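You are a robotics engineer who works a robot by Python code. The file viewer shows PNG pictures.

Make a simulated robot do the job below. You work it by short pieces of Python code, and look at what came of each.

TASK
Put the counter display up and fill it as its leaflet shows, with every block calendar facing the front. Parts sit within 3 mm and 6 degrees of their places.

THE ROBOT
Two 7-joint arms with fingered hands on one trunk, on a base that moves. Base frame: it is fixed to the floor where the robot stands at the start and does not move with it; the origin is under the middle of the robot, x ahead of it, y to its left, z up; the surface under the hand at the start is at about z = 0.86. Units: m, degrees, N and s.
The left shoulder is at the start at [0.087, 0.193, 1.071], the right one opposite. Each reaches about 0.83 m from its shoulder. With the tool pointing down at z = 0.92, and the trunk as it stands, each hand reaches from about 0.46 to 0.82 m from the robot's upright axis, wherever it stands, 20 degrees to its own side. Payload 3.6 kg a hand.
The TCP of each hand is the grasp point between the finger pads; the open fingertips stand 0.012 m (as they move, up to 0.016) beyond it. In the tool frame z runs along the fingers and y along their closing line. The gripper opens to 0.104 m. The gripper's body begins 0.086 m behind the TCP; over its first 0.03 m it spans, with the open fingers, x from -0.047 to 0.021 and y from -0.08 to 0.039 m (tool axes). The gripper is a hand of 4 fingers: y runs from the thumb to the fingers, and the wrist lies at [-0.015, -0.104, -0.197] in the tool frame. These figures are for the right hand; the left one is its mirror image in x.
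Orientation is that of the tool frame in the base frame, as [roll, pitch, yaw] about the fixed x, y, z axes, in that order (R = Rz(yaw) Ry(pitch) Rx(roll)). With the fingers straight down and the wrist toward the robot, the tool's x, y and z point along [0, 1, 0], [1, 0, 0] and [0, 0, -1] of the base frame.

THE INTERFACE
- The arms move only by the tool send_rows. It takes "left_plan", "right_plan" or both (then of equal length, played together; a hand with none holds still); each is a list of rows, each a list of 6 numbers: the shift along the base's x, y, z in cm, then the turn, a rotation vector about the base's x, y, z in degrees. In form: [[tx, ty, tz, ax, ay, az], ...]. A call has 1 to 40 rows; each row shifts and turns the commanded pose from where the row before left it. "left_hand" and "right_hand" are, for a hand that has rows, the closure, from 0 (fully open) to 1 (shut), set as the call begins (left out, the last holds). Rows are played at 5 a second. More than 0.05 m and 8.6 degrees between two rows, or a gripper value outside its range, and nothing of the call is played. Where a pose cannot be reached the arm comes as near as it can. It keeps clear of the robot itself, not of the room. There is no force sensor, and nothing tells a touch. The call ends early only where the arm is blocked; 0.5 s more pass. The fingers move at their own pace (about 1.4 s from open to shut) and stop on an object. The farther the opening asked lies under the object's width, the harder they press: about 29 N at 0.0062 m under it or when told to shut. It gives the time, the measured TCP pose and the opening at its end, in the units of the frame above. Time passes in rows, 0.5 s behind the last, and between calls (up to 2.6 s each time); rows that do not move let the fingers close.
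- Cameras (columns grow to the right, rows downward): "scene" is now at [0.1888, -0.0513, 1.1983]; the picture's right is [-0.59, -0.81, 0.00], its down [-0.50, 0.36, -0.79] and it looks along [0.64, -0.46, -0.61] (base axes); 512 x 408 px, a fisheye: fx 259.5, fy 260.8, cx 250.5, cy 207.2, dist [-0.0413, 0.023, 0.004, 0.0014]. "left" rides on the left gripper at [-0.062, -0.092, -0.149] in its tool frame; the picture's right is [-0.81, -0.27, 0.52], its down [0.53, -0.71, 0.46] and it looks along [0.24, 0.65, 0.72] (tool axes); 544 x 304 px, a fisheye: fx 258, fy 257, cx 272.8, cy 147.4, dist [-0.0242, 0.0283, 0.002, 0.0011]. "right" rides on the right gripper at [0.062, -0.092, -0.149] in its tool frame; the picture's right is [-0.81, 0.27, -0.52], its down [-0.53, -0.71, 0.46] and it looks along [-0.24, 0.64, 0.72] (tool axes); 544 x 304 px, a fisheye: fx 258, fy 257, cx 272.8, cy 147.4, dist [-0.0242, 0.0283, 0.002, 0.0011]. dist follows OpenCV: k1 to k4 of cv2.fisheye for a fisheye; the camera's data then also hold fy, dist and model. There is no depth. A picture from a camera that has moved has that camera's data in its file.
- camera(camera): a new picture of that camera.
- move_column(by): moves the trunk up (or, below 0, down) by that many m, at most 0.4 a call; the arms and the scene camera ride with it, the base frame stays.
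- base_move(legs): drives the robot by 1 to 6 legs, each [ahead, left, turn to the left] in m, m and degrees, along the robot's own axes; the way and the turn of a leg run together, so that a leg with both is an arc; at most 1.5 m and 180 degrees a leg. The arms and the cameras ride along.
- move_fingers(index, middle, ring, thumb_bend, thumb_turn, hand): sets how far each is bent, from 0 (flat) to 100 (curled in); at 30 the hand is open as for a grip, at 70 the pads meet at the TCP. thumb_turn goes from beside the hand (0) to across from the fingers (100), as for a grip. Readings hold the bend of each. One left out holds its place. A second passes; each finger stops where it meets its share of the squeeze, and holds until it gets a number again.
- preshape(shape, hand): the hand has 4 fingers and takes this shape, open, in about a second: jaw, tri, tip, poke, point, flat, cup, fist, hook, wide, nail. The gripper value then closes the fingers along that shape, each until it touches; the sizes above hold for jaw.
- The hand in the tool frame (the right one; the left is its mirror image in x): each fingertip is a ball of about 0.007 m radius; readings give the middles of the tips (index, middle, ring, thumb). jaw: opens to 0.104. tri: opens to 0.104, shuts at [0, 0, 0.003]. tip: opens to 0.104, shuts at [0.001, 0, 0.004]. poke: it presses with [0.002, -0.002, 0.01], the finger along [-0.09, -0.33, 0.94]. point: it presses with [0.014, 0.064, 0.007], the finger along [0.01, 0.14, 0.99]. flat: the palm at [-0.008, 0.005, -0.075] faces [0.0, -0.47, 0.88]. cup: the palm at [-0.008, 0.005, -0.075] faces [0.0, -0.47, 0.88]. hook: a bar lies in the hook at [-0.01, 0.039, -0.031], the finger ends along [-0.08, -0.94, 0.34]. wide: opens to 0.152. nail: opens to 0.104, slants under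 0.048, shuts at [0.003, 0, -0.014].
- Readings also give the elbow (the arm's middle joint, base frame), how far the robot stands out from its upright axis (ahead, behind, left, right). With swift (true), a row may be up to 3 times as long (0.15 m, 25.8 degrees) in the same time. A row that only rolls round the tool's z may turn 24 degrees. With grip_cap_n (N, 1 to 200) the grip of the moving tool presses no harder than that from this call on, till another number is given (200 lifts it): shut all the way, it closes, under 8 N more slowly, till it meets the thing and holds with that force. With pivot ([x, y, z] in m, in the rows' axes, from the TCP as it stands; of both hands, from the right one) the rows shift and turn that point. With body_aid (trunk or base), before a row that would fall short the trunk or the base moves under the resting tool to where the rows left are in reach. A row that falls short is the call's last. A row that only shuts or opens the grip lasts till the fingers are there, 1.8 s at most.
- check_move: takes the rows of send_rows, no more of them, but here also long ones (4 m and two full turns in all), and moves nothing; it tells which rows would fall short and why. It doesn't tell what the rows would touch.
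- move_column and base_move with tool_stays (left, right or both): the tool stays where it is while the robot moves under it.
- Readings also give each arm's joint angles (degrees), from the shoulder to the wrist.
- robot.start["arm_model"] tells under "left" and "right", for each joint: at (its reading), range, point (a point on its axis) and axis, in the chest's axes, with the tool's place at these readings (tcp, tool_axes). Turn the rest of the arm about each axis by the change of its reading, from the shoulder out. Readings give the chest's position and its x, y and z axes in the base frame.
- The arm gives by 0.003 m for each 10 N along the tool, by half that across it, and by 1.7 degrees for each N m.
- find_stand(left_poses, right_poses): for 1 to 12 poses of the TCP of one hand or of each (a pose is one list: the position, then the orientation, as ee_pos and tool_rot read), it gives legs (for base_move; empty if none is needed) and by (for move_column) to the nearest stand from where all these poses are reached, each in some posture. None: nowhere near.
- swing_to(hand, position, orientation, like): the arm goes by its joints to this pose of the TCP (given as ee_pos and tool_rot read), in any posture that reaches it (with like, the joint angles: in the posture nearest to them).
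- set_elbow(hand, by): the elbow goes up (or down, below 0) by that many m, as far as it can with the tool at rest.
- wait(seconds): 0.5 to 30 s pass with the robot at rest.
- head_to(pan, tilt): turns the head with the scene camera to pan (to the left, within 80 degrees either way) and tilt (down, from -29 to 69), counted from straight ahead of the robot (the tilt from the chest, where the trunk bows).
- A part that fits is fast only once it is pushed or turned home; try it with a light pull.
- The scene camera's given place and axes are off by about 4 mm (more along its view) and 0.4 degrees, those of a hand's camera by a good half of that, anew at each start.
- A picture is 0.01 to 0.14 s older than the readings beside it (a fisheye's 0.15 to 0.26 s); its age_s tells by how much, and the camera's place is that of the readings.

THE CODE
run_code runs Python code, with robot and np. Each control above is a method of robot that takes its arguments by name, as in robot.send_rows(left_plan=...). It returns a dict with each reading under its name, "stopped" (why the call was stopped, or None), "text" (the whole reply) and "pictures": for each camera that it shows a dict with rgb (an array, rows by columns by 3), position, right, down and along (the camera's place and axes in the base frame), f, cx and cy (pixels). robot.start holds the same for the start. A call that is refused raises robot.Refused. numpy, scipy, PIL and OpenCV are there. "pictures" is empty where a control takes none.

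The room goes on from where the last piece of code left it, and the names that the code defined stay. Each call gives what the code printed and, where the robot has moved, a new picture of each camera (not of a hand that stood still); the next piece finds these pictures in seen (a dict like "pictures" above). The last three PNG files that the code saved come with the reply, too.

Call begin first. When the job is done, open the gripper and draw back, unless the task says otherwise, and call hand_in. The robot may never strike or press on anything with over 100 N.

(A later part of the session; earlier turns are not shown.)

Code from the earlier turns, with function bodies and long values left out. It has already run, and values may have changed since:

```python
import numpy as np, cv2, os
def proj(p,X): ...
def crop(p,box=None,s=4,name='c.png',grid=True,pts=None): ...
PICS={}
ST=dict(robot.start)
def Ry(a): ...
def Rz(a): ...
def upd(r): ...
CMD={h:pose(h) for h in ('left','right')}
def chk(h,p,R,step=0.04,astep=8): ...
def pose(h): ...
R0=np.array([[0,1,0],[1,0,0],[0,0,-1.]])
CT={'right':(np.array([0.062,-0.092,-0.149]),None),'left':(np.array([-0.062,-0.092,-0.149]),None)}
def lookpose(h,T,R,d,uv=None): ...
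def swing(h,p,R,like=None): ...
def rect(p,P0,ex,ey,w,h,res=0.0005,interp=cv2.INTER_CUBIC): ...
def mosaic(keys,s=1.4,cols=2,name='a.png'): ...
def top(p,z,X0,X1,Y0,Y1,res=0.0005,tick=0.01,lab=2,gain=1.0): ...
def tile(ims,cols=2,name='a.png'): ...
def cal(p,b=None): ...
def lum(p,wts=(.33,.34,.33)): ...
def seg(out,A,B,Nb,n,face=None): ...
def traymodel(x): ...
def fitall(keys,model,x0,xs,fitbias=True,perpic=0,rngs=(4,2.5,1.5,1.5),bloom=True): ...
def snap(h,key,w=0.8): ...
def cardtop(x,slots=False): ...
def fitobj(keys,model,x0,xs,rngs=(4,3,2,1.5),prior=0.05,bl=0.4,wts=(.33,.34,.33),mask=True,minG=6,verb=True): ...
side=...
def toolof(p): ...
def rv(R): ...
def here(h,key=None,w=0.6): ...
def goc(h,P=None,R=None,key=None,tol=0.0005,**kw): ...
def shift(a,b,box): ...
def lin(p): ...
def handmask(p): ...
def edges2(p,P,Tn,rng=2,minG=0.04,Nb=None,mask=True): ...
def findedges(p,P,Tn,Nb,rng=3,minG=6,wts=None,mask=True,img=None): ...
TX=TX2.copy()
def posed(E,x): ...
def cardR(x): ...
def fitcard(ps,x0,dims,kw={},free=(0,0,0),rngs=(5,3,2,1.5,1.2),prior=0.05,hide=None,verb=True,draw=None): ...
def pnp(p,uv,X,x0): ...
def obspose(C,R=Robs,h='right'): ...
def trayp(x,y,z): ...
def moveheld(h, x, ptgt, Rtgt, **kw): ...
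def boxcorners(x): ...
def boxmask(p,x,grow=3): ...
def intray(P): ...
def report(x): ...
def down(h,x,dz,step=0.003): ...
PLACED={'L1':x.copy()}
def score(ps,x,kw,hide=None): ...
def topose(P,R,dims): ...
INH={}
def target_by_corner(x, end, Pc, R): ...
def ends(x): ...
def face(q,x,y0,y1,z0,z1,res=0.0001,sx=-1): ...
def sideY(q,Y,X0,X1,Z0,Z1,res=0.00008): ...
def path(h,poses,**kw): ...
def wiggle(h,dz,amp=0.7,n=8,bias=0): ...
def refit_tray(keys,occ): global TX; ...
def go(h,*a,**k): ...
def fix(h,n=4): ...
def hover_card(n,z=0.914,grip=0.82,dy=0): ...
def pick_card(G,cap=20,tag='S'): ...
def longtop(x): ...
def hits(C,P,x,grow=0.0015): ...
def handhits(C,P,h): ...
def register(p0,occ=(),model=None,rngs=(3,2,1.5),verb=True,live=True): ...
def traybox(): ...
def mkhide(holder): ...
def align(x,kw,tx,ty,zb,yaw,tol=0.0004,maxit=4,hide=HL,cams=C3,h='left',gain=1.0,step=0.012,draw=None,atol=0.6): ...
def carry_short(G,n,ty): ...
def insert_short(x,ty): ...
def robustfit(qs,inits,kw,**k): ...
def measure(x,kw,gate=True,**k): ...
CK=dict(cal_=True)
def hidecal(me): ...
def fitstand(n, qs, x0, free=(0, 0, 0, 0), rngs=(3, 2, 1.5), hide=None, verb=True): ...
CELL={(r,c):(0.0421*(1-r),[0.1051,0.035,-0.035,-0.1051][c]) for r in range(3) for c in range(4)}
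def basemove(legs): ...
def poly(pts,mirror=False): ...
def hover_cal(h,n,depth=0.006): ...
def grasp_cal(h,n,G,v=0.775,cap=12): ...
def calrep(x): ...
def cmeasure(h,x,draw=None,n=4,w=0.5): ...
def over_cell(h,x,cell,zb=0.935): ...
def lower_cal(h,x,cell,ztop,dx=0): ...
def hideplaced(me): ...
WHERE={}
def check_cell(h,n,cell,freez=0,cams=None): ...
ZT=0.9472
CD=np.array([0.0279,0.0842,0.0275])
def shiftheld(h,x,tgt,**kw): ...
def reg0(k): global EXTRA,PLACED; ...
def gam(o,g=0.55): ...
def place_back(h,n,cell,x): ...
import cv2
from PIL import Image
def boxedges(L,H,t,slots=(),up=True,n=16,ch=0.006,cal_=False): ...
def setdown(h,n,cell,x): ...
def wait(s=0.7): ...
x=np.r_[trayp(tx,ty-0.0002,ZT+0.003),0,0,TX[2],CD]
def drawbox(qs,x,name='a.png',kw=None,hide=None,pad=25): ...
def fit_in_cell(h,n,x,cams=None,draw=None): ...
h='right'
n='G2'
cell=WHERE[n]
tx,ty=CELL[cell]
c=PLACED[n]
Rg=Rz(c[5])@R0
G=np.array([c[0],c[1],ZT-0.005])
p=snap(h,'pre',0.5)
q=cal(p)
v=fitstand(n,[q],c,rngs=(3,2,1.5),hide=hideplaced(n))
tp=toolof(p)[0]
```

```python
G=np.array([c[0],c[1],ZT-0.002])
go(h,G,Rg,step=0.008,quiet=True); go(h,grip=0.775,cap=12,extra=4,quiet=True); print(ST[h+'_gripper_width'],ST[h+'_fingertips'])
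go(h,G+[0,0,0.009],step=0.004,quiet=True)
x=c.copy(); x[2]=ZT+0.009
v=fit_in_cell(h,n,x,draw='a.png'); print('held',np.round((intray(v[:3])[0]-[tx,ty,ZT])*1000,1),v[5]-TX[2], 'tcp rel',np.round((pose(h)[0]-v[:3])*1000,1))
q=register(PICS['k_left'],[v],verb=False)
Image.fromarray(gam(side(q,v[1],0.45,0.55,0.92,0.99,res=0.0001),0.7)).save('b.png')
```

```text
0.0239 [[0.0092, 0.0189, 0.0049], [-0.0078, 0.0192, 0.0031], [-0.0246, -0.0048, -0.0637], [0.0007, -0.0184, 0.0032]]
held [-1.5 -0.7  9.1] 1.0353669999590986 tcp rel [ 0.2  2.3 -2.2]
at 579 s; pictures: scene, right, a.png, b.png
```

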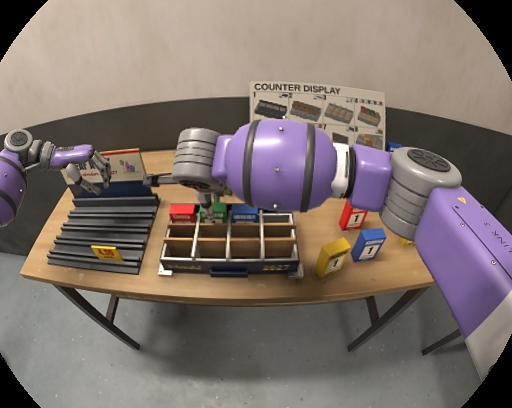

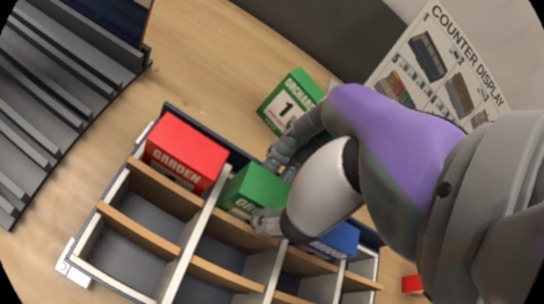

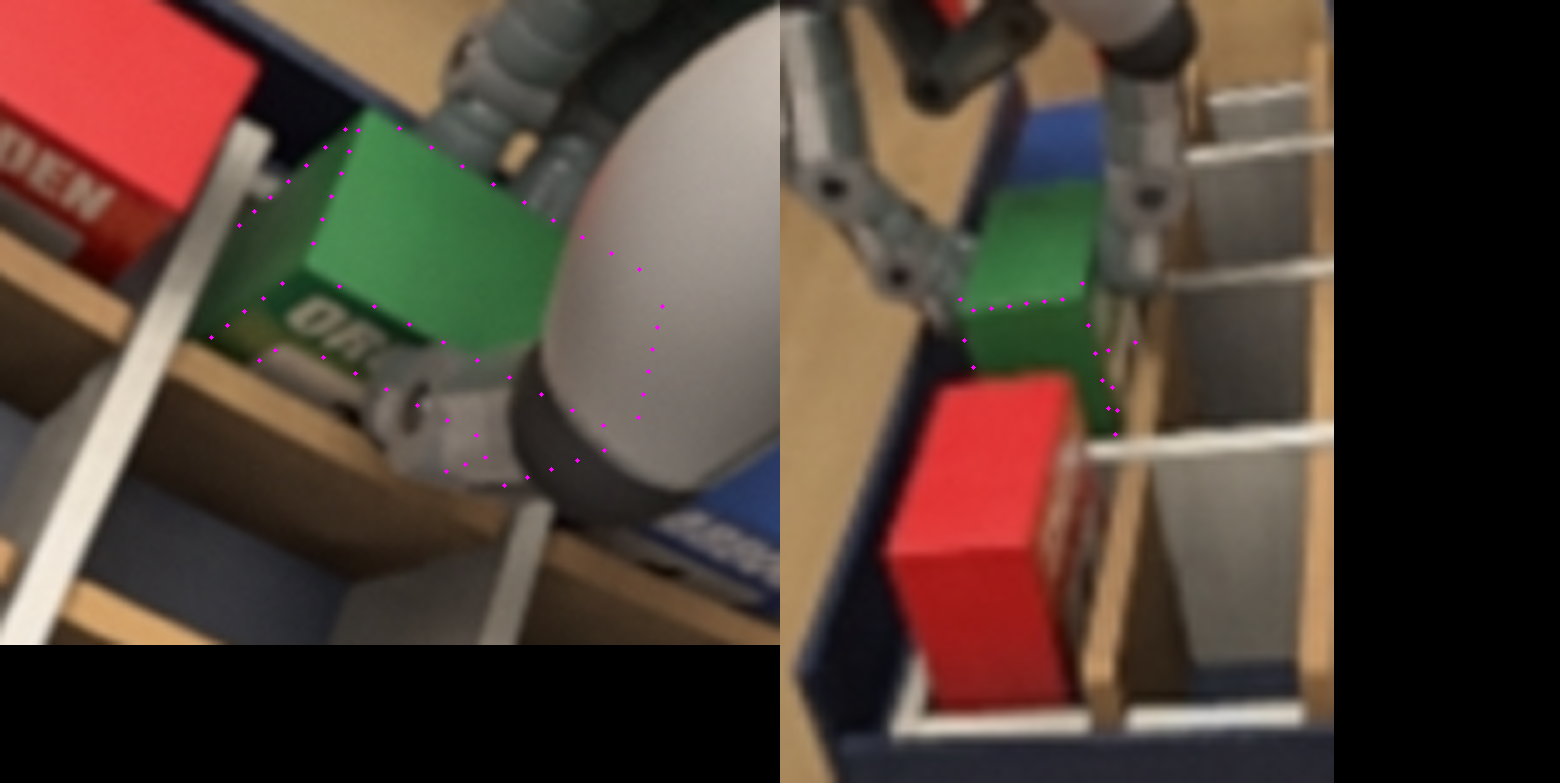

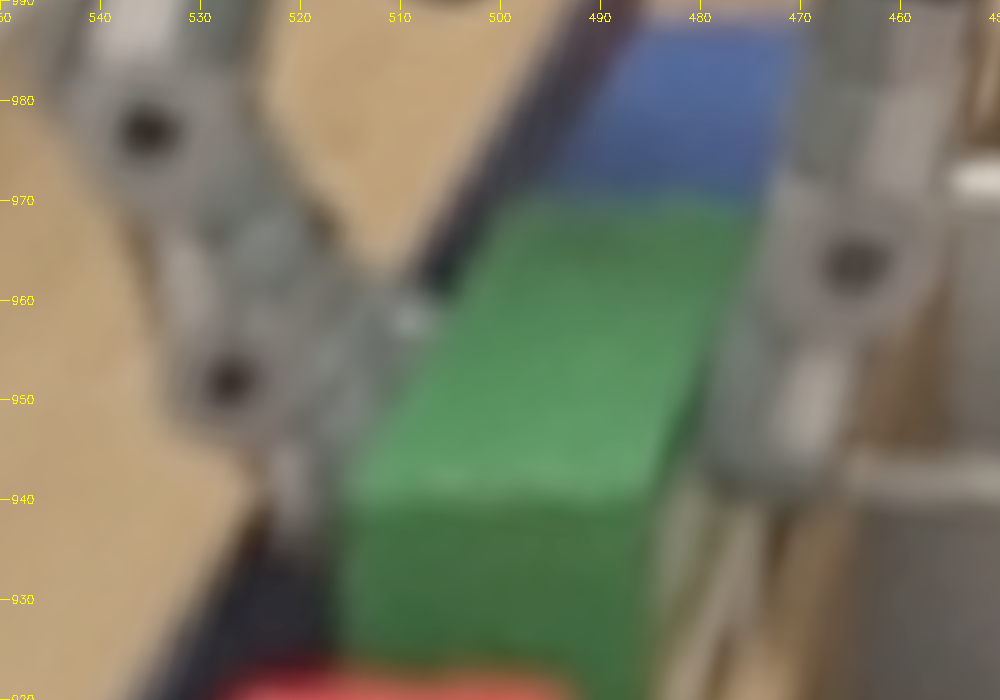

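```python
del PLACED['G2']; INH.clear()
x=v.copy(); x=shiftheld(h,x,np.r_[x[:2],0.927+x[7]],step=0.012)
x=cmeasure(h,x,n=8,draw='a.png')
x=moveheld(h,x,trayp(tx,ty,0.927+x[7]),Rz(TX[2]),step=0.006,astep=2,quiet=True); x=cmeasure(h,x,draw='a.png')
print(calrep(x)-[tx,ty,0])
q=register(PICS['m_left'],[x],verb=False)
Image.fromarray(gam(side(q,x[1]+0.010,0.46,0.55,0.98,1.05,res=0.0001),0.7)).save('b.png'); print(pose(h)[0],x[:3])
```

```text
[r 159 0.09 1.3] [l 225 0.20 2.3] [s 252 0.26 0.1] 55/0.21 53/0.41 54/0.49 sd [0.15 0.08 0.21] [0.1  0.13 0.2 ]
score 93 bottom [ 40.1   8.9 924.5] [ 39.4  64.6 926.1] top [  40.3    6.4 1008.7] [  39.6   62.2 1010.3] ang [1.66 0.15 0.72] dims [27.9 84.2 27.5]
[r 152 0.11 2.0] [l 224 0.19 2.0] [s 252 0.25 0.2] 57/0.16 51/0.32 55/0.50 sd [0.13 0.08 0.18] [0.09 0.11 0.18]
score 96 bottom [ 39.5   8.8 925.8] [ 40.1  64.6 926.8] top [  41.5    7.2 1009.9] [  42.1   63.  1011. ] ang [ 1.1   1.36 -0.53] dims [27.9 84.2 27.5]
[-0.0023  0.0017  0.9263]
[0.4946 0.1732 1.0091] [0.4946 0.1714 1.0105]
at 582 s; pictures: scene, right, a.png, b.png
```

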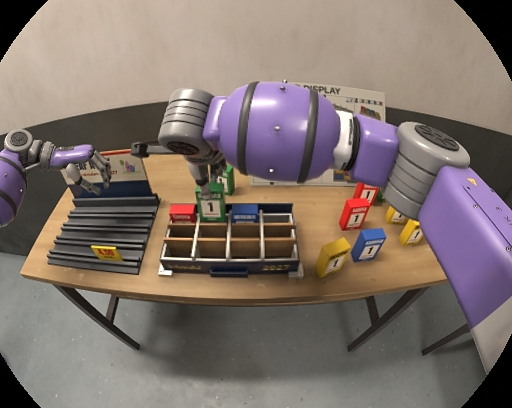

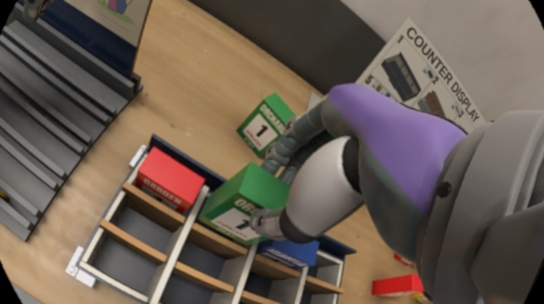

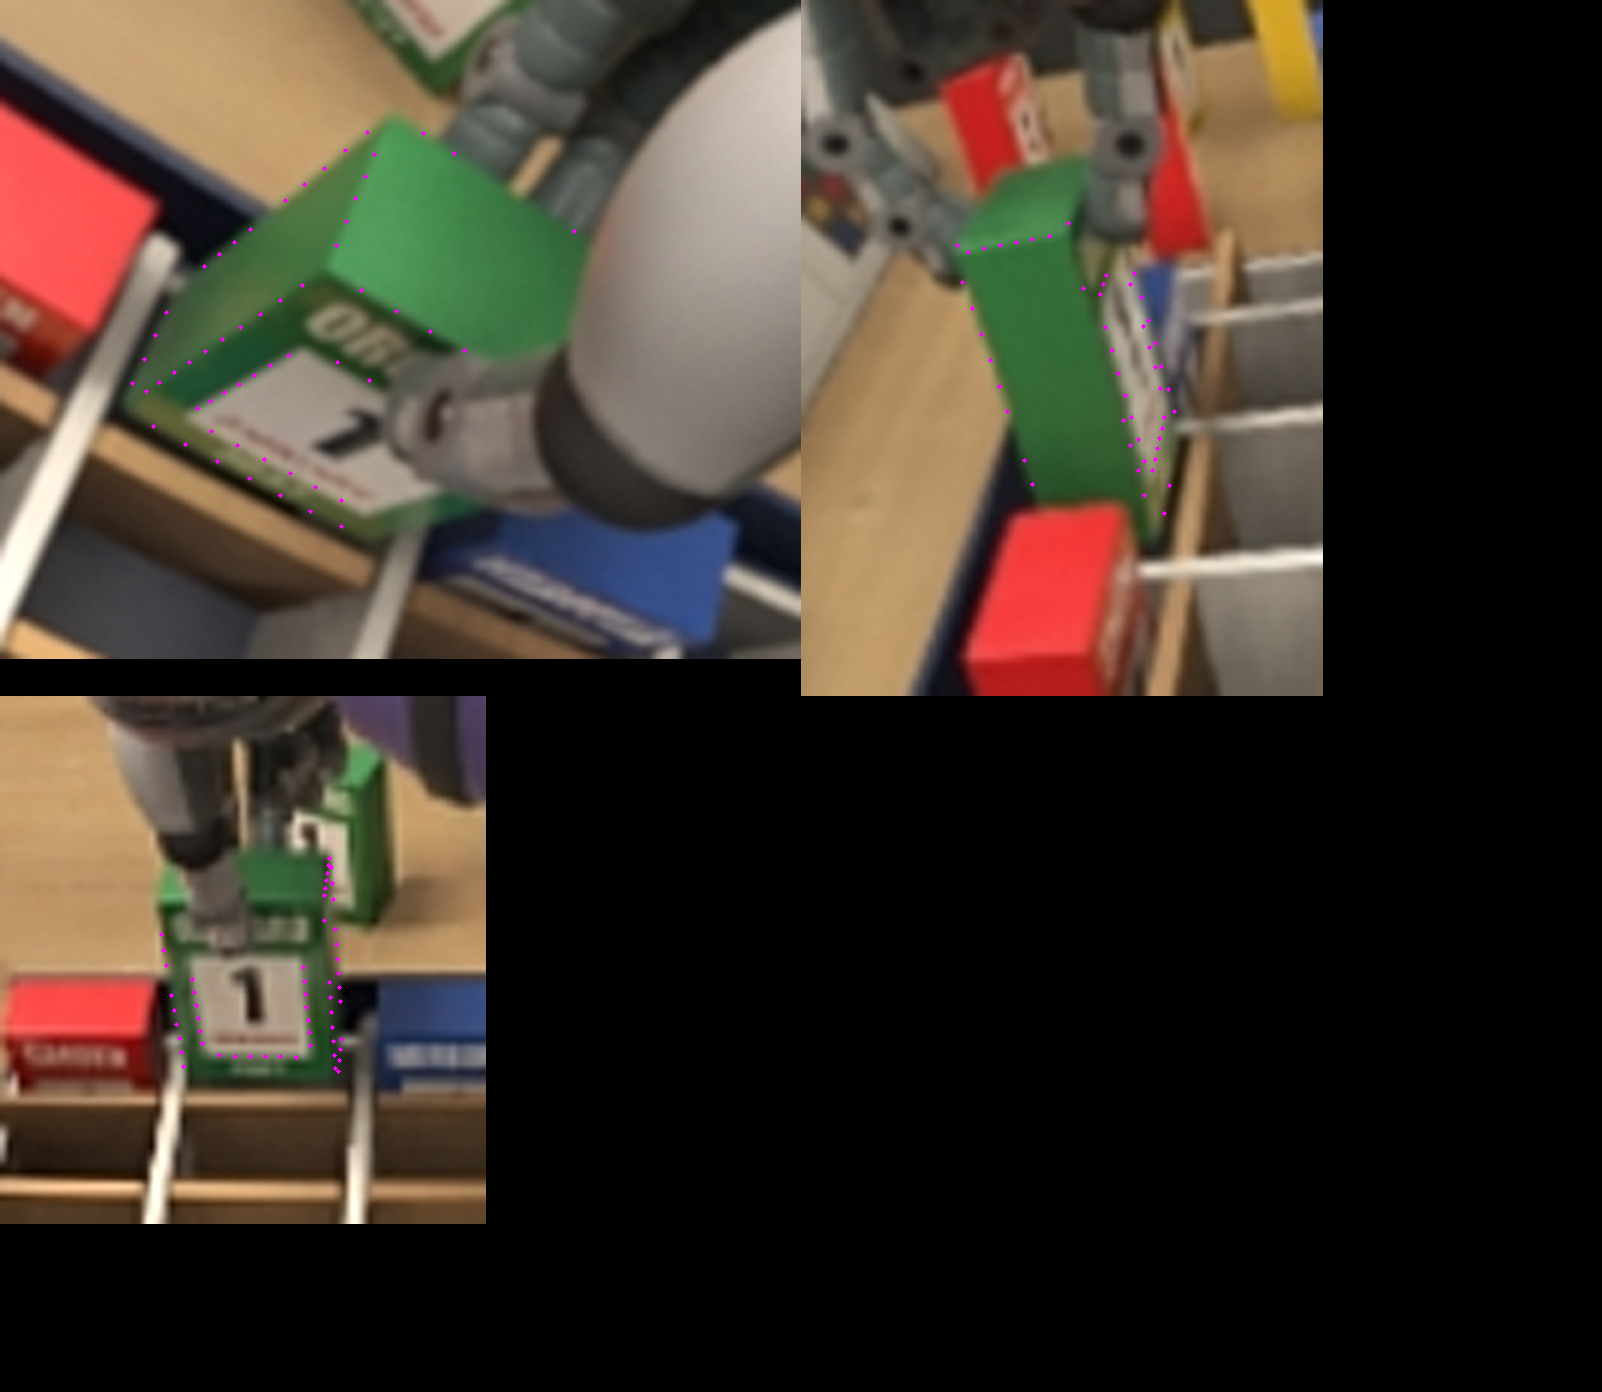

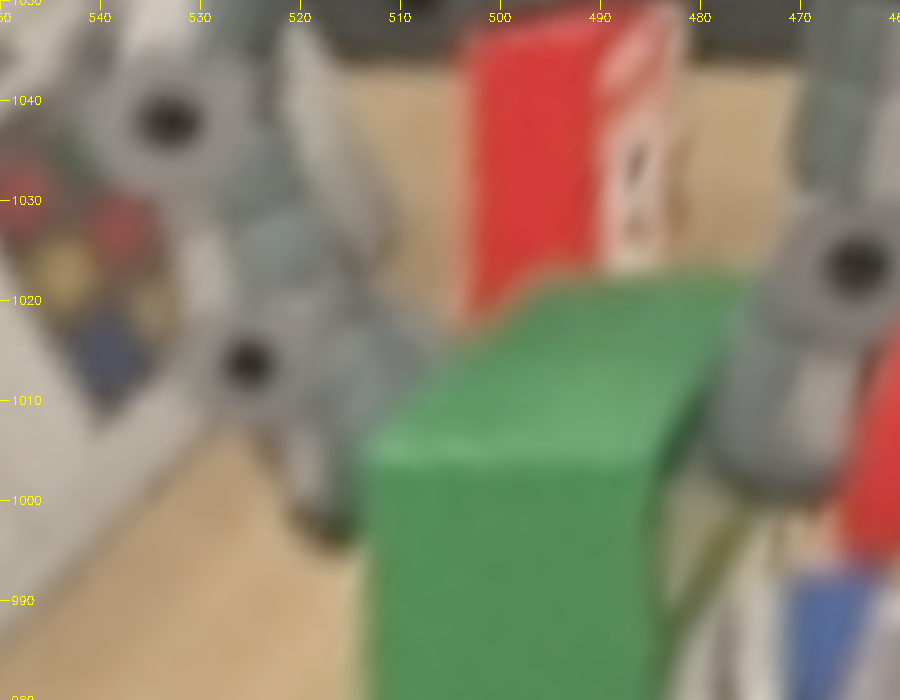

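```python
def inhand(h):
    t,Rc=CT[h]; p=t+Rc@INH[h][0]; R=Rc@INH[h][1]
    return np.round(p*1000,1), np.round(rv(R0@R),2)
print(inhand(h), rv(pose(h)[1]@CMD[h][1].T))
for i in range(2):
    x=moveheld(h,x,trayp(tx,ty,0.927+x[7]),Rz(TX[2]),step=0.006,astep=2,quiet=True); x=cmeasure(h,x,draw='a.png')
    print(calrep(x)-[tx,ty,0], inhand(h), rv(pose(h)[1]@CMD[h][1].T),ST[h+'_fingertips'])
```

```text
(array([-3.6,  1.7, -0.3]), array([2.51, 1.18, 0.48])) [ 0.2533 -0.0171  0.1038]
[r 150 0.11 1.5] [l 224 0.19 2.1] [s 252 0.26 0.1] 57/0.24 57/0.40 57/0.52 sd [0.16 0.09 0.19] [0.1  0.12 0.21]
score 97 bottom [ 42.2   9.7 926.2] [ 42.3  65.4 927.9] top [  42.2    7.2 1010.4] [  42.3   63.  1012. ] ang [ 1.65 -0.02 -0.12] dims [27.9 84.2 27.5]
[0.0002 0.0025 0.927 ] (array([-3.7,  1.5,  0. ]), array([4.37, 1.19, 0.41])) [0.1348 0.1539 0.2217] [[0.0078, 0.0191, 0.0041], [-0.0081, 0.0183, 0.0037], [-0.0246, -0.0063, -0.0597], [0.0006, -0.0209, 0.0031]]
[r 152 0.10 1.4] [l 224 0.20 2.2] [s 252 0.25 0.1] 61/0.27 55/0.44 56/0.47 sd [0.19 0.1  0.23] [0.1  0.12 0.22]
score 97 bottom [ 43.4   7.  927.3] [ 42.7  62.8 927.5] top [  42.5    6.6 1011.5] [  41.8   62.4 1011.7] ang [ 0.23 -0.59  0.72] dims [27.9 84.2 27.5]
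[ 0.0009 -0.0001  0.9274] (array([-3.7,  1.5,  0.2]), array([4.71, 0.53, 1.23])) [-0.0115  0.1448 -0.0983] [[0.0093, 0.0196, 0.0033], [-0.0098, 0.0193, 0.0036], [-0.0252, -0.0056, -0.0605], [0.0006, -0.0209, 0.0031]]
at 585 s; pictures: scene, right, a.png
```

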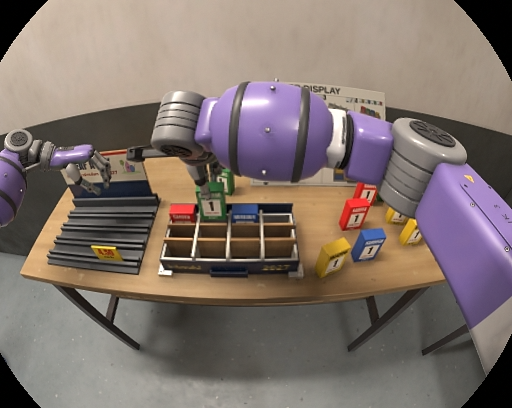

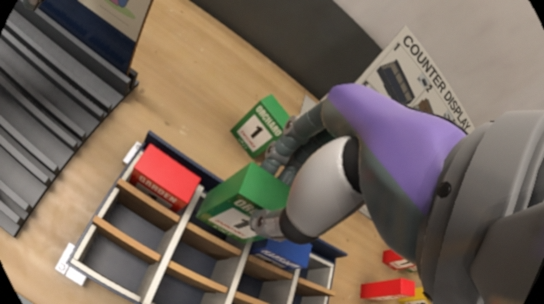

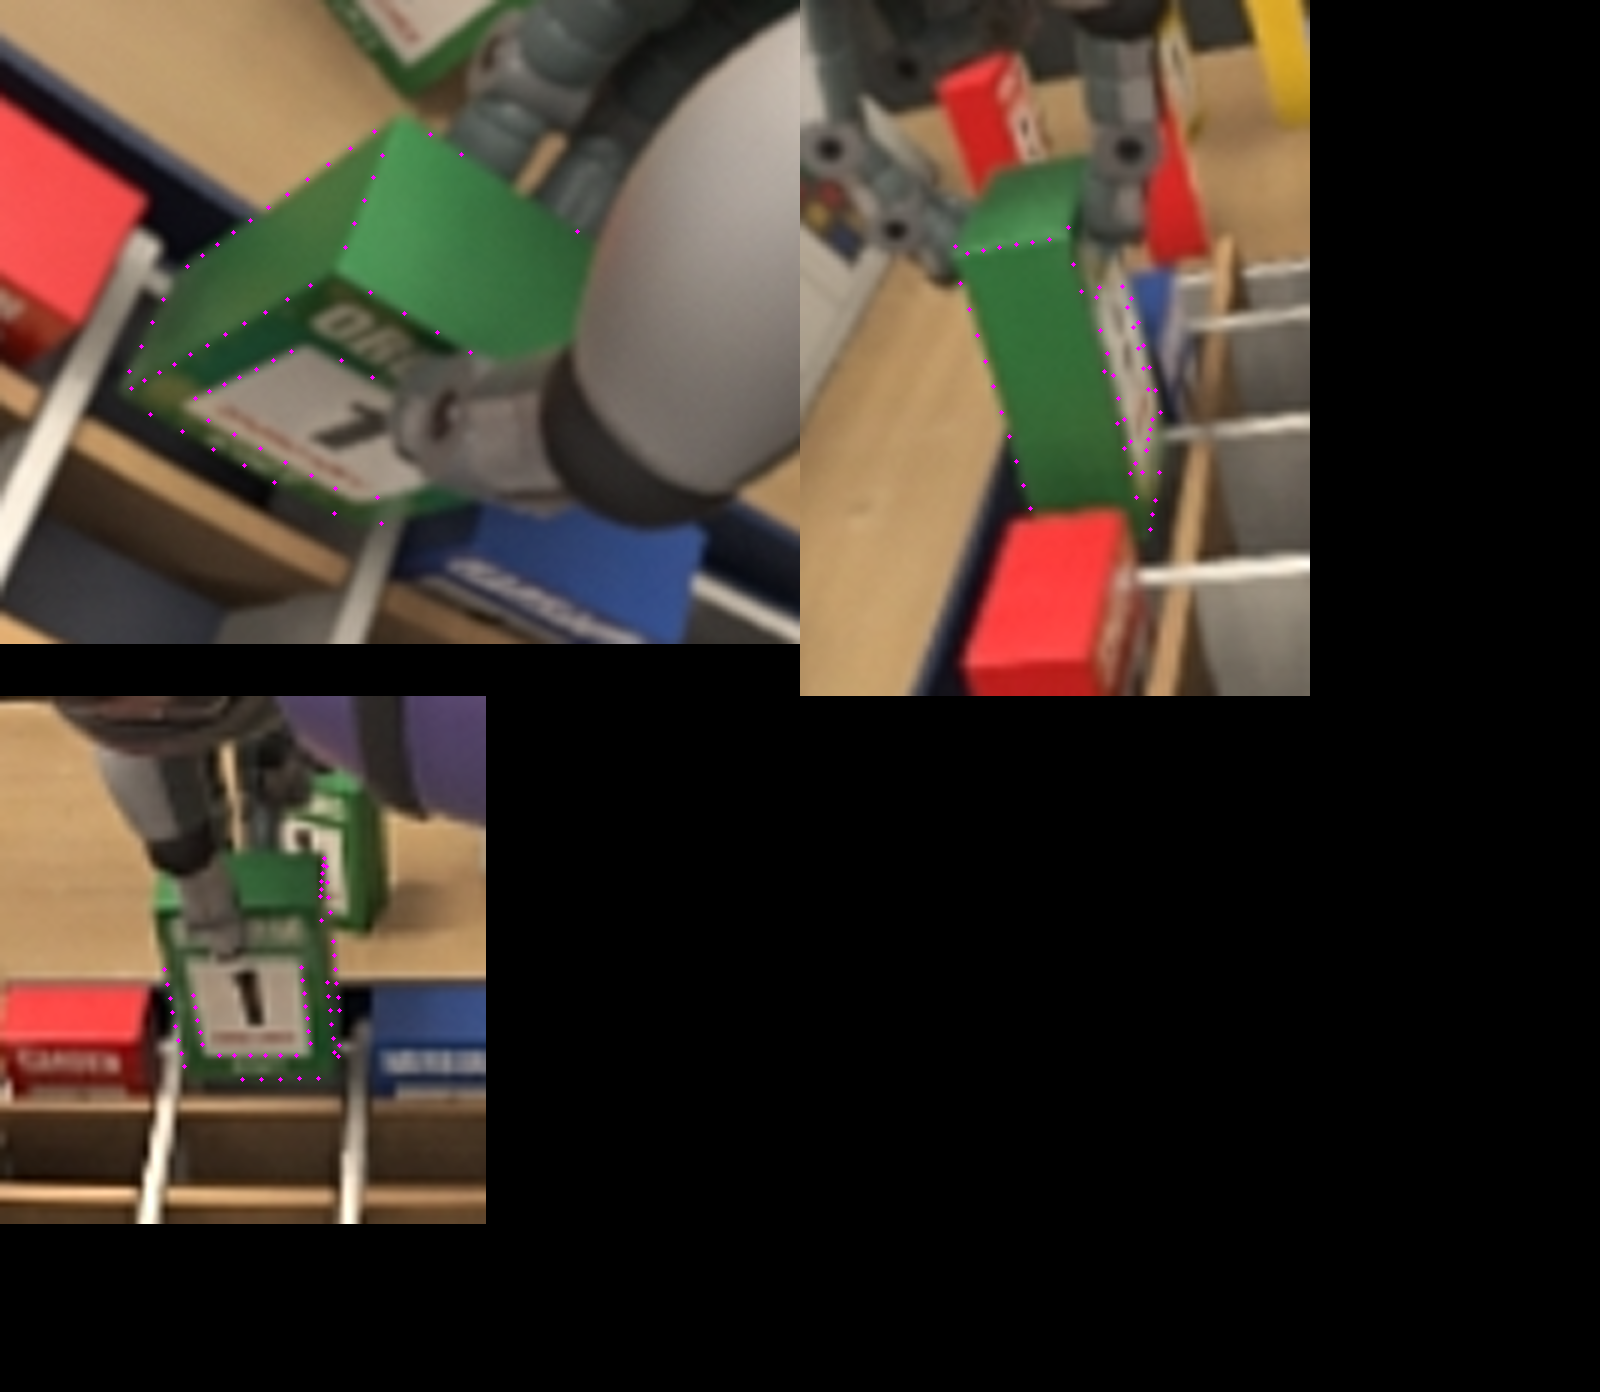

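```python
m=intray(x[:3]+cardR(x)@[0,0,-x[7]*0.7])[0]; d=Rz(TX[2])@np.r_[np.array([tx,ty])-m[:2],0]
x=shiftheld(h,x,x[:3]+d+[0,0,-0.005],step=0.005)
x=shiftheld(h,x,np.r_[x[:2],0.970],step=0.012)
x=shiftheld(h,x,np.r_[x[:2],ZT+0.010],step=0.005)
v=fit_in_cell(h,n,x); print('pre',np.round((intray(v[:3])[0]-[tx,ty,ZT])*1000,1),'expected',np.round((intray(x[:3])[0]-[tx,ty,ZT])*1000,1),v[5]-TX[2])
go(h,grip=0.73,extra=4,quiet=True); print(ST[h+'_gripper_width'],ST[h+'_fingertips'])
v=fit_in_cell(h,n,np.r_[x[:2],ZT,x[3:]],draw='a.png'); print('after',np.round((intray(v[:3])[0]-[tx,ty,ZT])*1000,1),v[5]-TX[2])
```

```text
pre [-1.1  0.3  9.1] expected [-0.6 -0.2 10. ] 1.1252107900288175
0.0303 [[0.0087, 0.0207, 0.0041], [-0.009, 0.0207, 0.003], [-0.0243, -0.0059, -0.0562], [0.0001, -0.0223, 0.0029]]
after [ 1.  -2.4 -3.7] 3.208221652680547
at 591 s; pictures: scene, right, a.png
```

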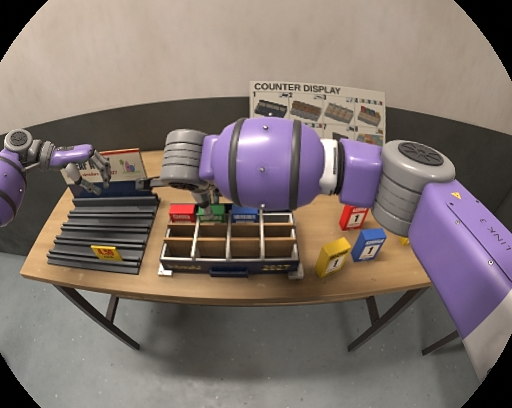

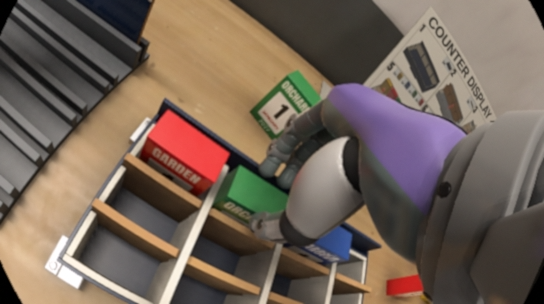

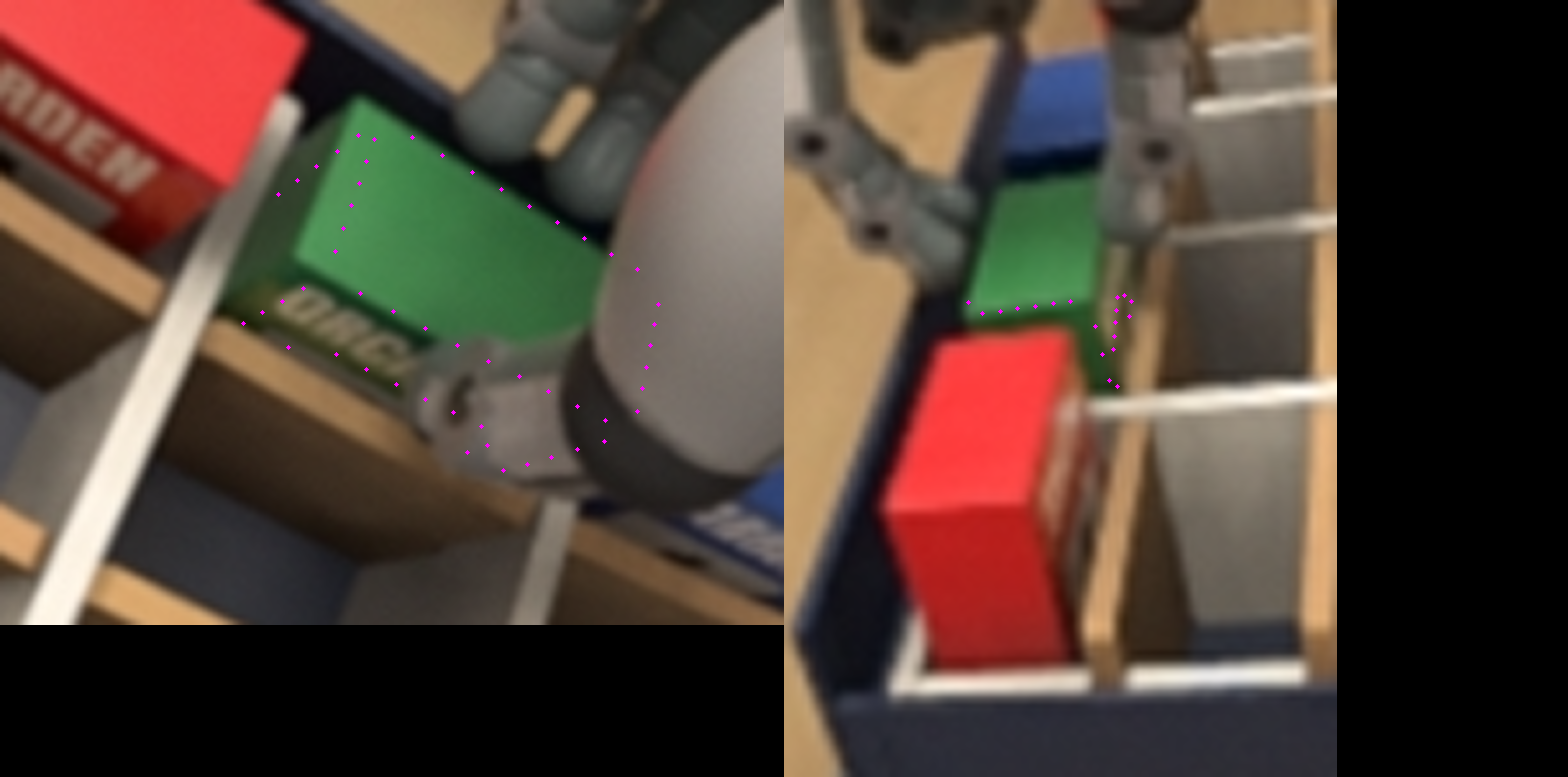

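```python
INH.clear()
go(h,CMD[h][0]+[0,0,0.02],step=0.008,grip=0.68,quiet=True); go(h,CMD[h][0]+[0,-0.04,0.04],Rz(TX[2])@R0,quiet=True)
def scorest(qs,x,hide): return score(qs,x,CK,hide)
def fitcell(n,cell,qs,draw='a.png',freez=0,verb=True):
    tx,ty=CELL[cell]; best=None; hide=hideplaced(n)
    for dx,dy in [(0,0),(2.5,2.5),(2.5,-2.5),(-2.5,2.5),(-2.5,-2.5)]:
        x0=np.r_[trayp(tx+dx*1e-3,ty+dy*1e-3,ZT),0,0,TX[2],CD]
        v=fitstand(n,qs,x0,free=(0,0,0,0),rngs=(4,2.5,1.5),hide=hide,verb=False); s=scorest(qs,v,hide)
        if best is None or s>best[0]: best=(s,v)
    v=fitstand(n,qs,best[1],free=(freez,0,0,0),rngs=(1.5,),hide=hide,verb=False)
    d=(intray(v[:3])[0]-[tx,ty,ZT])*1000
    if verb: print(n,'in',cell,'off mm',np.round(d,1),'yaw %.1f'%(v[5]-TX[2]),'score %.0f'%best[0])
    if draw: drawbox(qs,v,draw,hide=hide)
    return v
def check_cell(h,n,cell,freez=1,cams=None,draw='a.png'):
    tx,ty=CELL[cell]; x0=np.r_[trayp(tx,ty,ZT),0,0,TX[2],CD]; wait(0.5)
    o='left' if h=='right' else 'right'
    qs=[register(snap(c,'k_'+c,0),[x0],verb=False) for c in (cams or (h,o))]
    v=fitcell(n,cell,qs,draw=draw,freez=freez); PLACED[n]=v; WHERE[n]=cell; return v
v=check_cell(h,n,cell)
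```

```text
G2 in (0, 1) off mm [-2.3  4.3  0.4] yaw 1.2 score 46
at 593 s; pictures: scene, right, a.png
```

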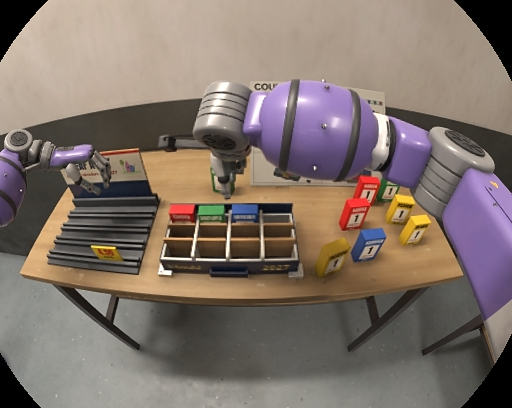

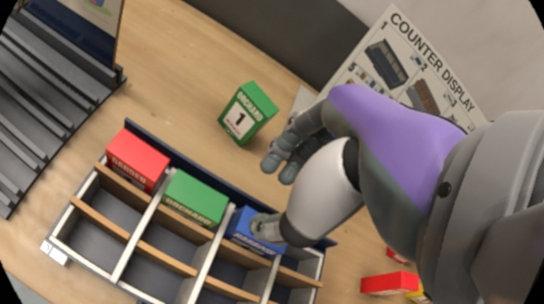

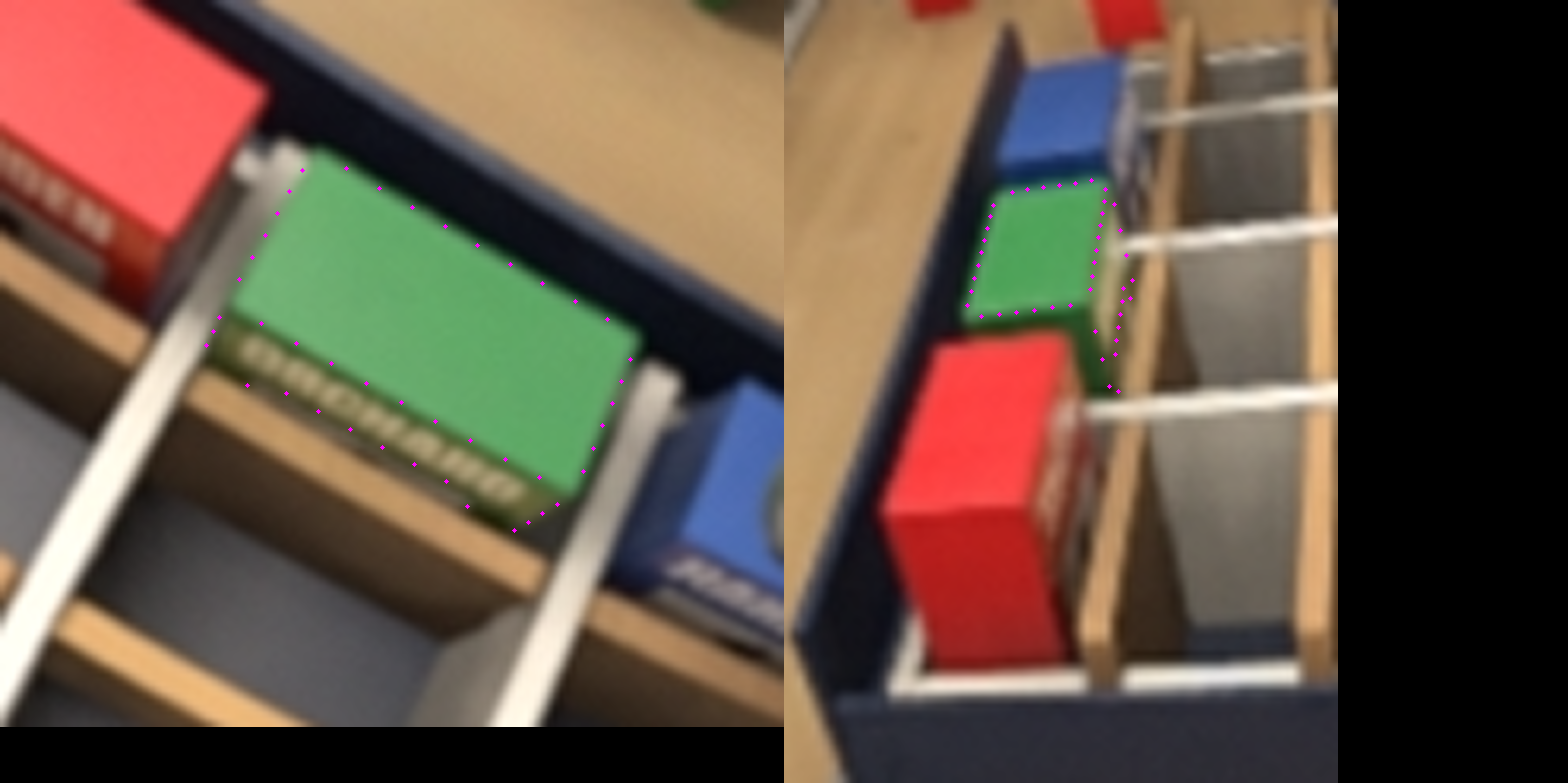

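```python
def hover_placed(h,n,depth=0.002,dy=None,grip=0.62):
    c=PLACED[n]; dy=(-0.002 if h=='right' else 0.0) if dy is None else dy
    Rg=Rz(c[5])@R0; G=np.array([c[0],c[1]+dy,ZT-depth])
    go(h,G+[0,0,0.05],Rg,grip=grip,cap=200,quiet=True); go(h,G+[0,0,0.035],quiet=True);go(h,G+[0,0,0.025],quiet=True); fix(h,3)
    go(h,G+[0,0,0.022],Rg,quiet=True)
    return G,Rg
G,Rg=hover_placed(h,n)
go(h,G,Rg,step=0.008,quiet=True); go(h,grip=0.78,cap=12,extra=4,quiet=True); print(ST[h+'_gripper_width'],ST[h+'_fingertips'])
c=PLACED.pop(n); x=c.copy(); x[2]=ZT
x=shiftheld(h,x,x[:3]+[0,0,0.004],step=0.002)
tx,ty=CELL[cell]
x=shiftheld(h,x,trayp(tx-0.0005,ty+0.001,ZT+0.012),step=0.004)
x=shiftheld(h,x,np.r_[x[:2],0.927+x[7]],step=0.012); INH.clear()
x=cmeasure(h,x,n=8,draw='a.png'); print(inhand(h),np.round((pose(h)[0]-x[:3])*1000,1),ST[h+'_gripper_width'])
x=cmeasure(h,x,n=3,w=2); print(inhand(h),np.round((pose(h)[0]-x[:3])*1000,1),ST[h+'_gripper_width'])
```

```text
fix right [ 0.4  1.3 -2.2] [ 0.01 -0.3  -0.13]
0.0255 [[0.008, 0.0194, 0.0045], [-0.0088, 0.0193, 0.0034], [-0.0256, -0.0053, -0.0662], [-0.0004, -0.019, 0.0035]]
[r 159 0.15 0.4] [l 225 0.20 2.5] [s 250 0.23 0.2] 60/0.34 60/0.55 48/0.67 sd [0.18 0.09 0.28] [0.11 0.14 0.23]
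score 82 bottom [ 41.9   6.5 926.1] [ 39.9  62.3 927. ] top [  43.6    5.2 1010.3] [  41.5   61.  1011.2] ang [0.92 1.09 2.1 ] dims [27.9 84.2 27.5]
(array([-0.5,  2.8,  0.3]), array([0.76, 0.67, 0.93])) [ 0.   0.3 -0.4] 0.0252
[r 160 0.16 0.4] [l 225 0.19 2.5] [s 252 0.24 0.1] 60/0.27 59/0.54 47/0.67 sd [0.19 0.09 0.31] [0.1  0.12 0.21]
score 85 bottom [ 41.8   6.7 926.1] [ 39.7  62.4 927. ] top [  43.6    5.3 1010.3] [  41.5   61.1 1011.2] ang [0.95 1.2  2.19] dims [27.9 84.2 27.5]
(array([-0.5,  2.8,  0.2]), array([0.79, 0.78, 1.02])) [ 0.   0.2 -0.5] 0.0252
at 605 s; pictures: scene, right, a.png
```

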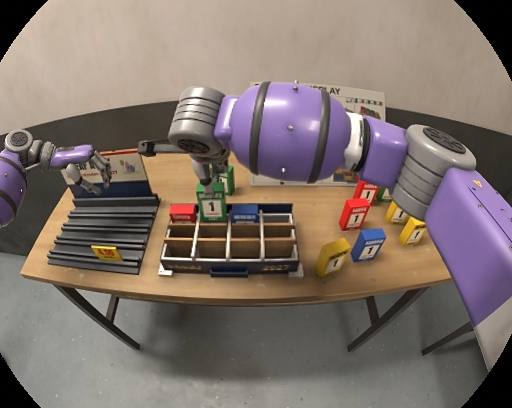

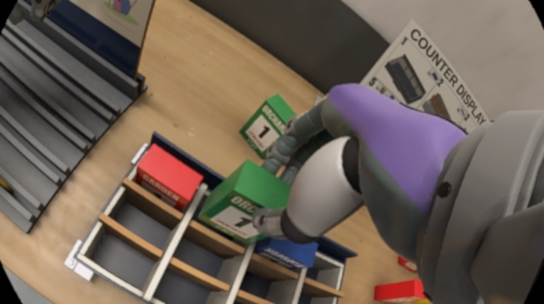

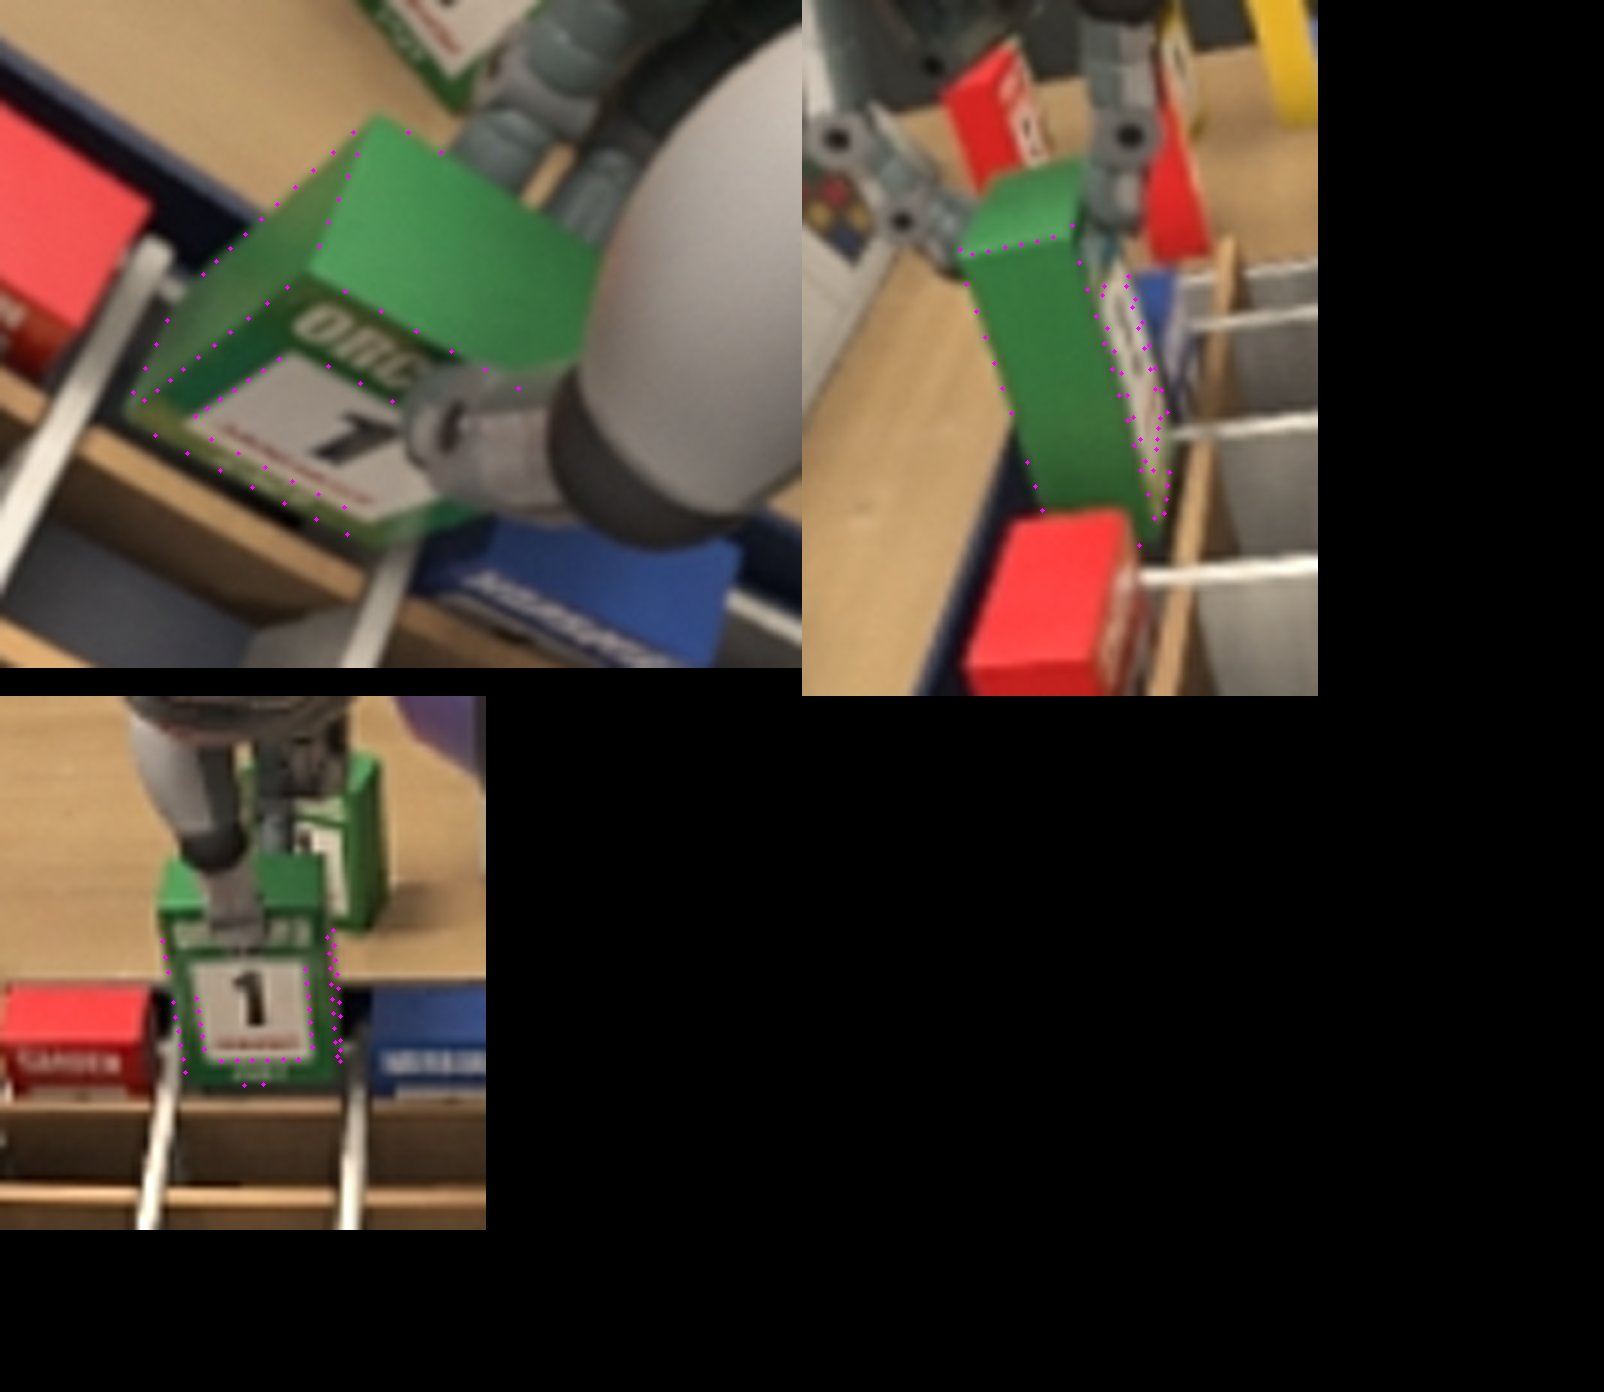

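```python
def aimcell(h,x,cell,zb,lean,step=0.006):
    tx,ty=CELL[cell]; R=Rz(TX[2])@Ry(-lean)
    return moveheld(h,x,trayp(tx,ty,zb)+R@[0,0,x[7]],R,step=step,astep=2,quiet=True)
def cellerr(x,cell):
    tx,ty=CELL[cell]; return np.round((calrep(x)-[tx,ty,0])*1000,1)
print(Ry(10))
for i in range(2):
    x=aimcell(h,x,cell,0.927,2.5); x=cmeasure(h,x,draw='a.png')
    print(cellerr(x,cell), inhand(h))
```

```text
[[ 0.9848  0.      0.1736]
 [ 0.      1.      0.    ]
 [-0.1736  0.      0.9848]]
[r 149 0.15 1.0] [l 224 0.21 2.5] [s 250 0.24 0.2] 57/0.33 56/0.39 41/0.49 sd [0.17 0.12 0.21] [0.12 0.13 0.24]
score 86 bottom [ 42.7   6.8 927.9] [ 42.8  62.6 926.2] top [  37.4    9.4 1011.9] [  37.6   65.2 1010.2] ang [-1.73 -3.6  -0.12] dims [27.9 84.2 27.5]
[  0.7  -0.3 927.1] (array([-0. ,  1.8,  0.3]), array([-0.88, -0.58,  0.48]))
[r 153 0.15 1.7] [l 226 0.19 2.5] [s 251 0.23 0.2] 58/0.25 57/0.56 41/0.39 sd [0.21 0.1  0.3 ] [0.11 0.12 0.21]
score 91 bottom [ 42.1   5.6 928.4] [ 42.6  61.4 927.8] top [  37.6    6.6 1012.5] [  38.1   62.4 1011.9] ang [-0.63 -3.04 -0.49] dims [27.9 84.2 27.5]
[  0.2  -1.5 928.1] (array([ 0.2,  1.1, -0.2]), array([-1.63, -0.7 ,  0.14]))
at 608 s; pictures: scene, a.png
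```

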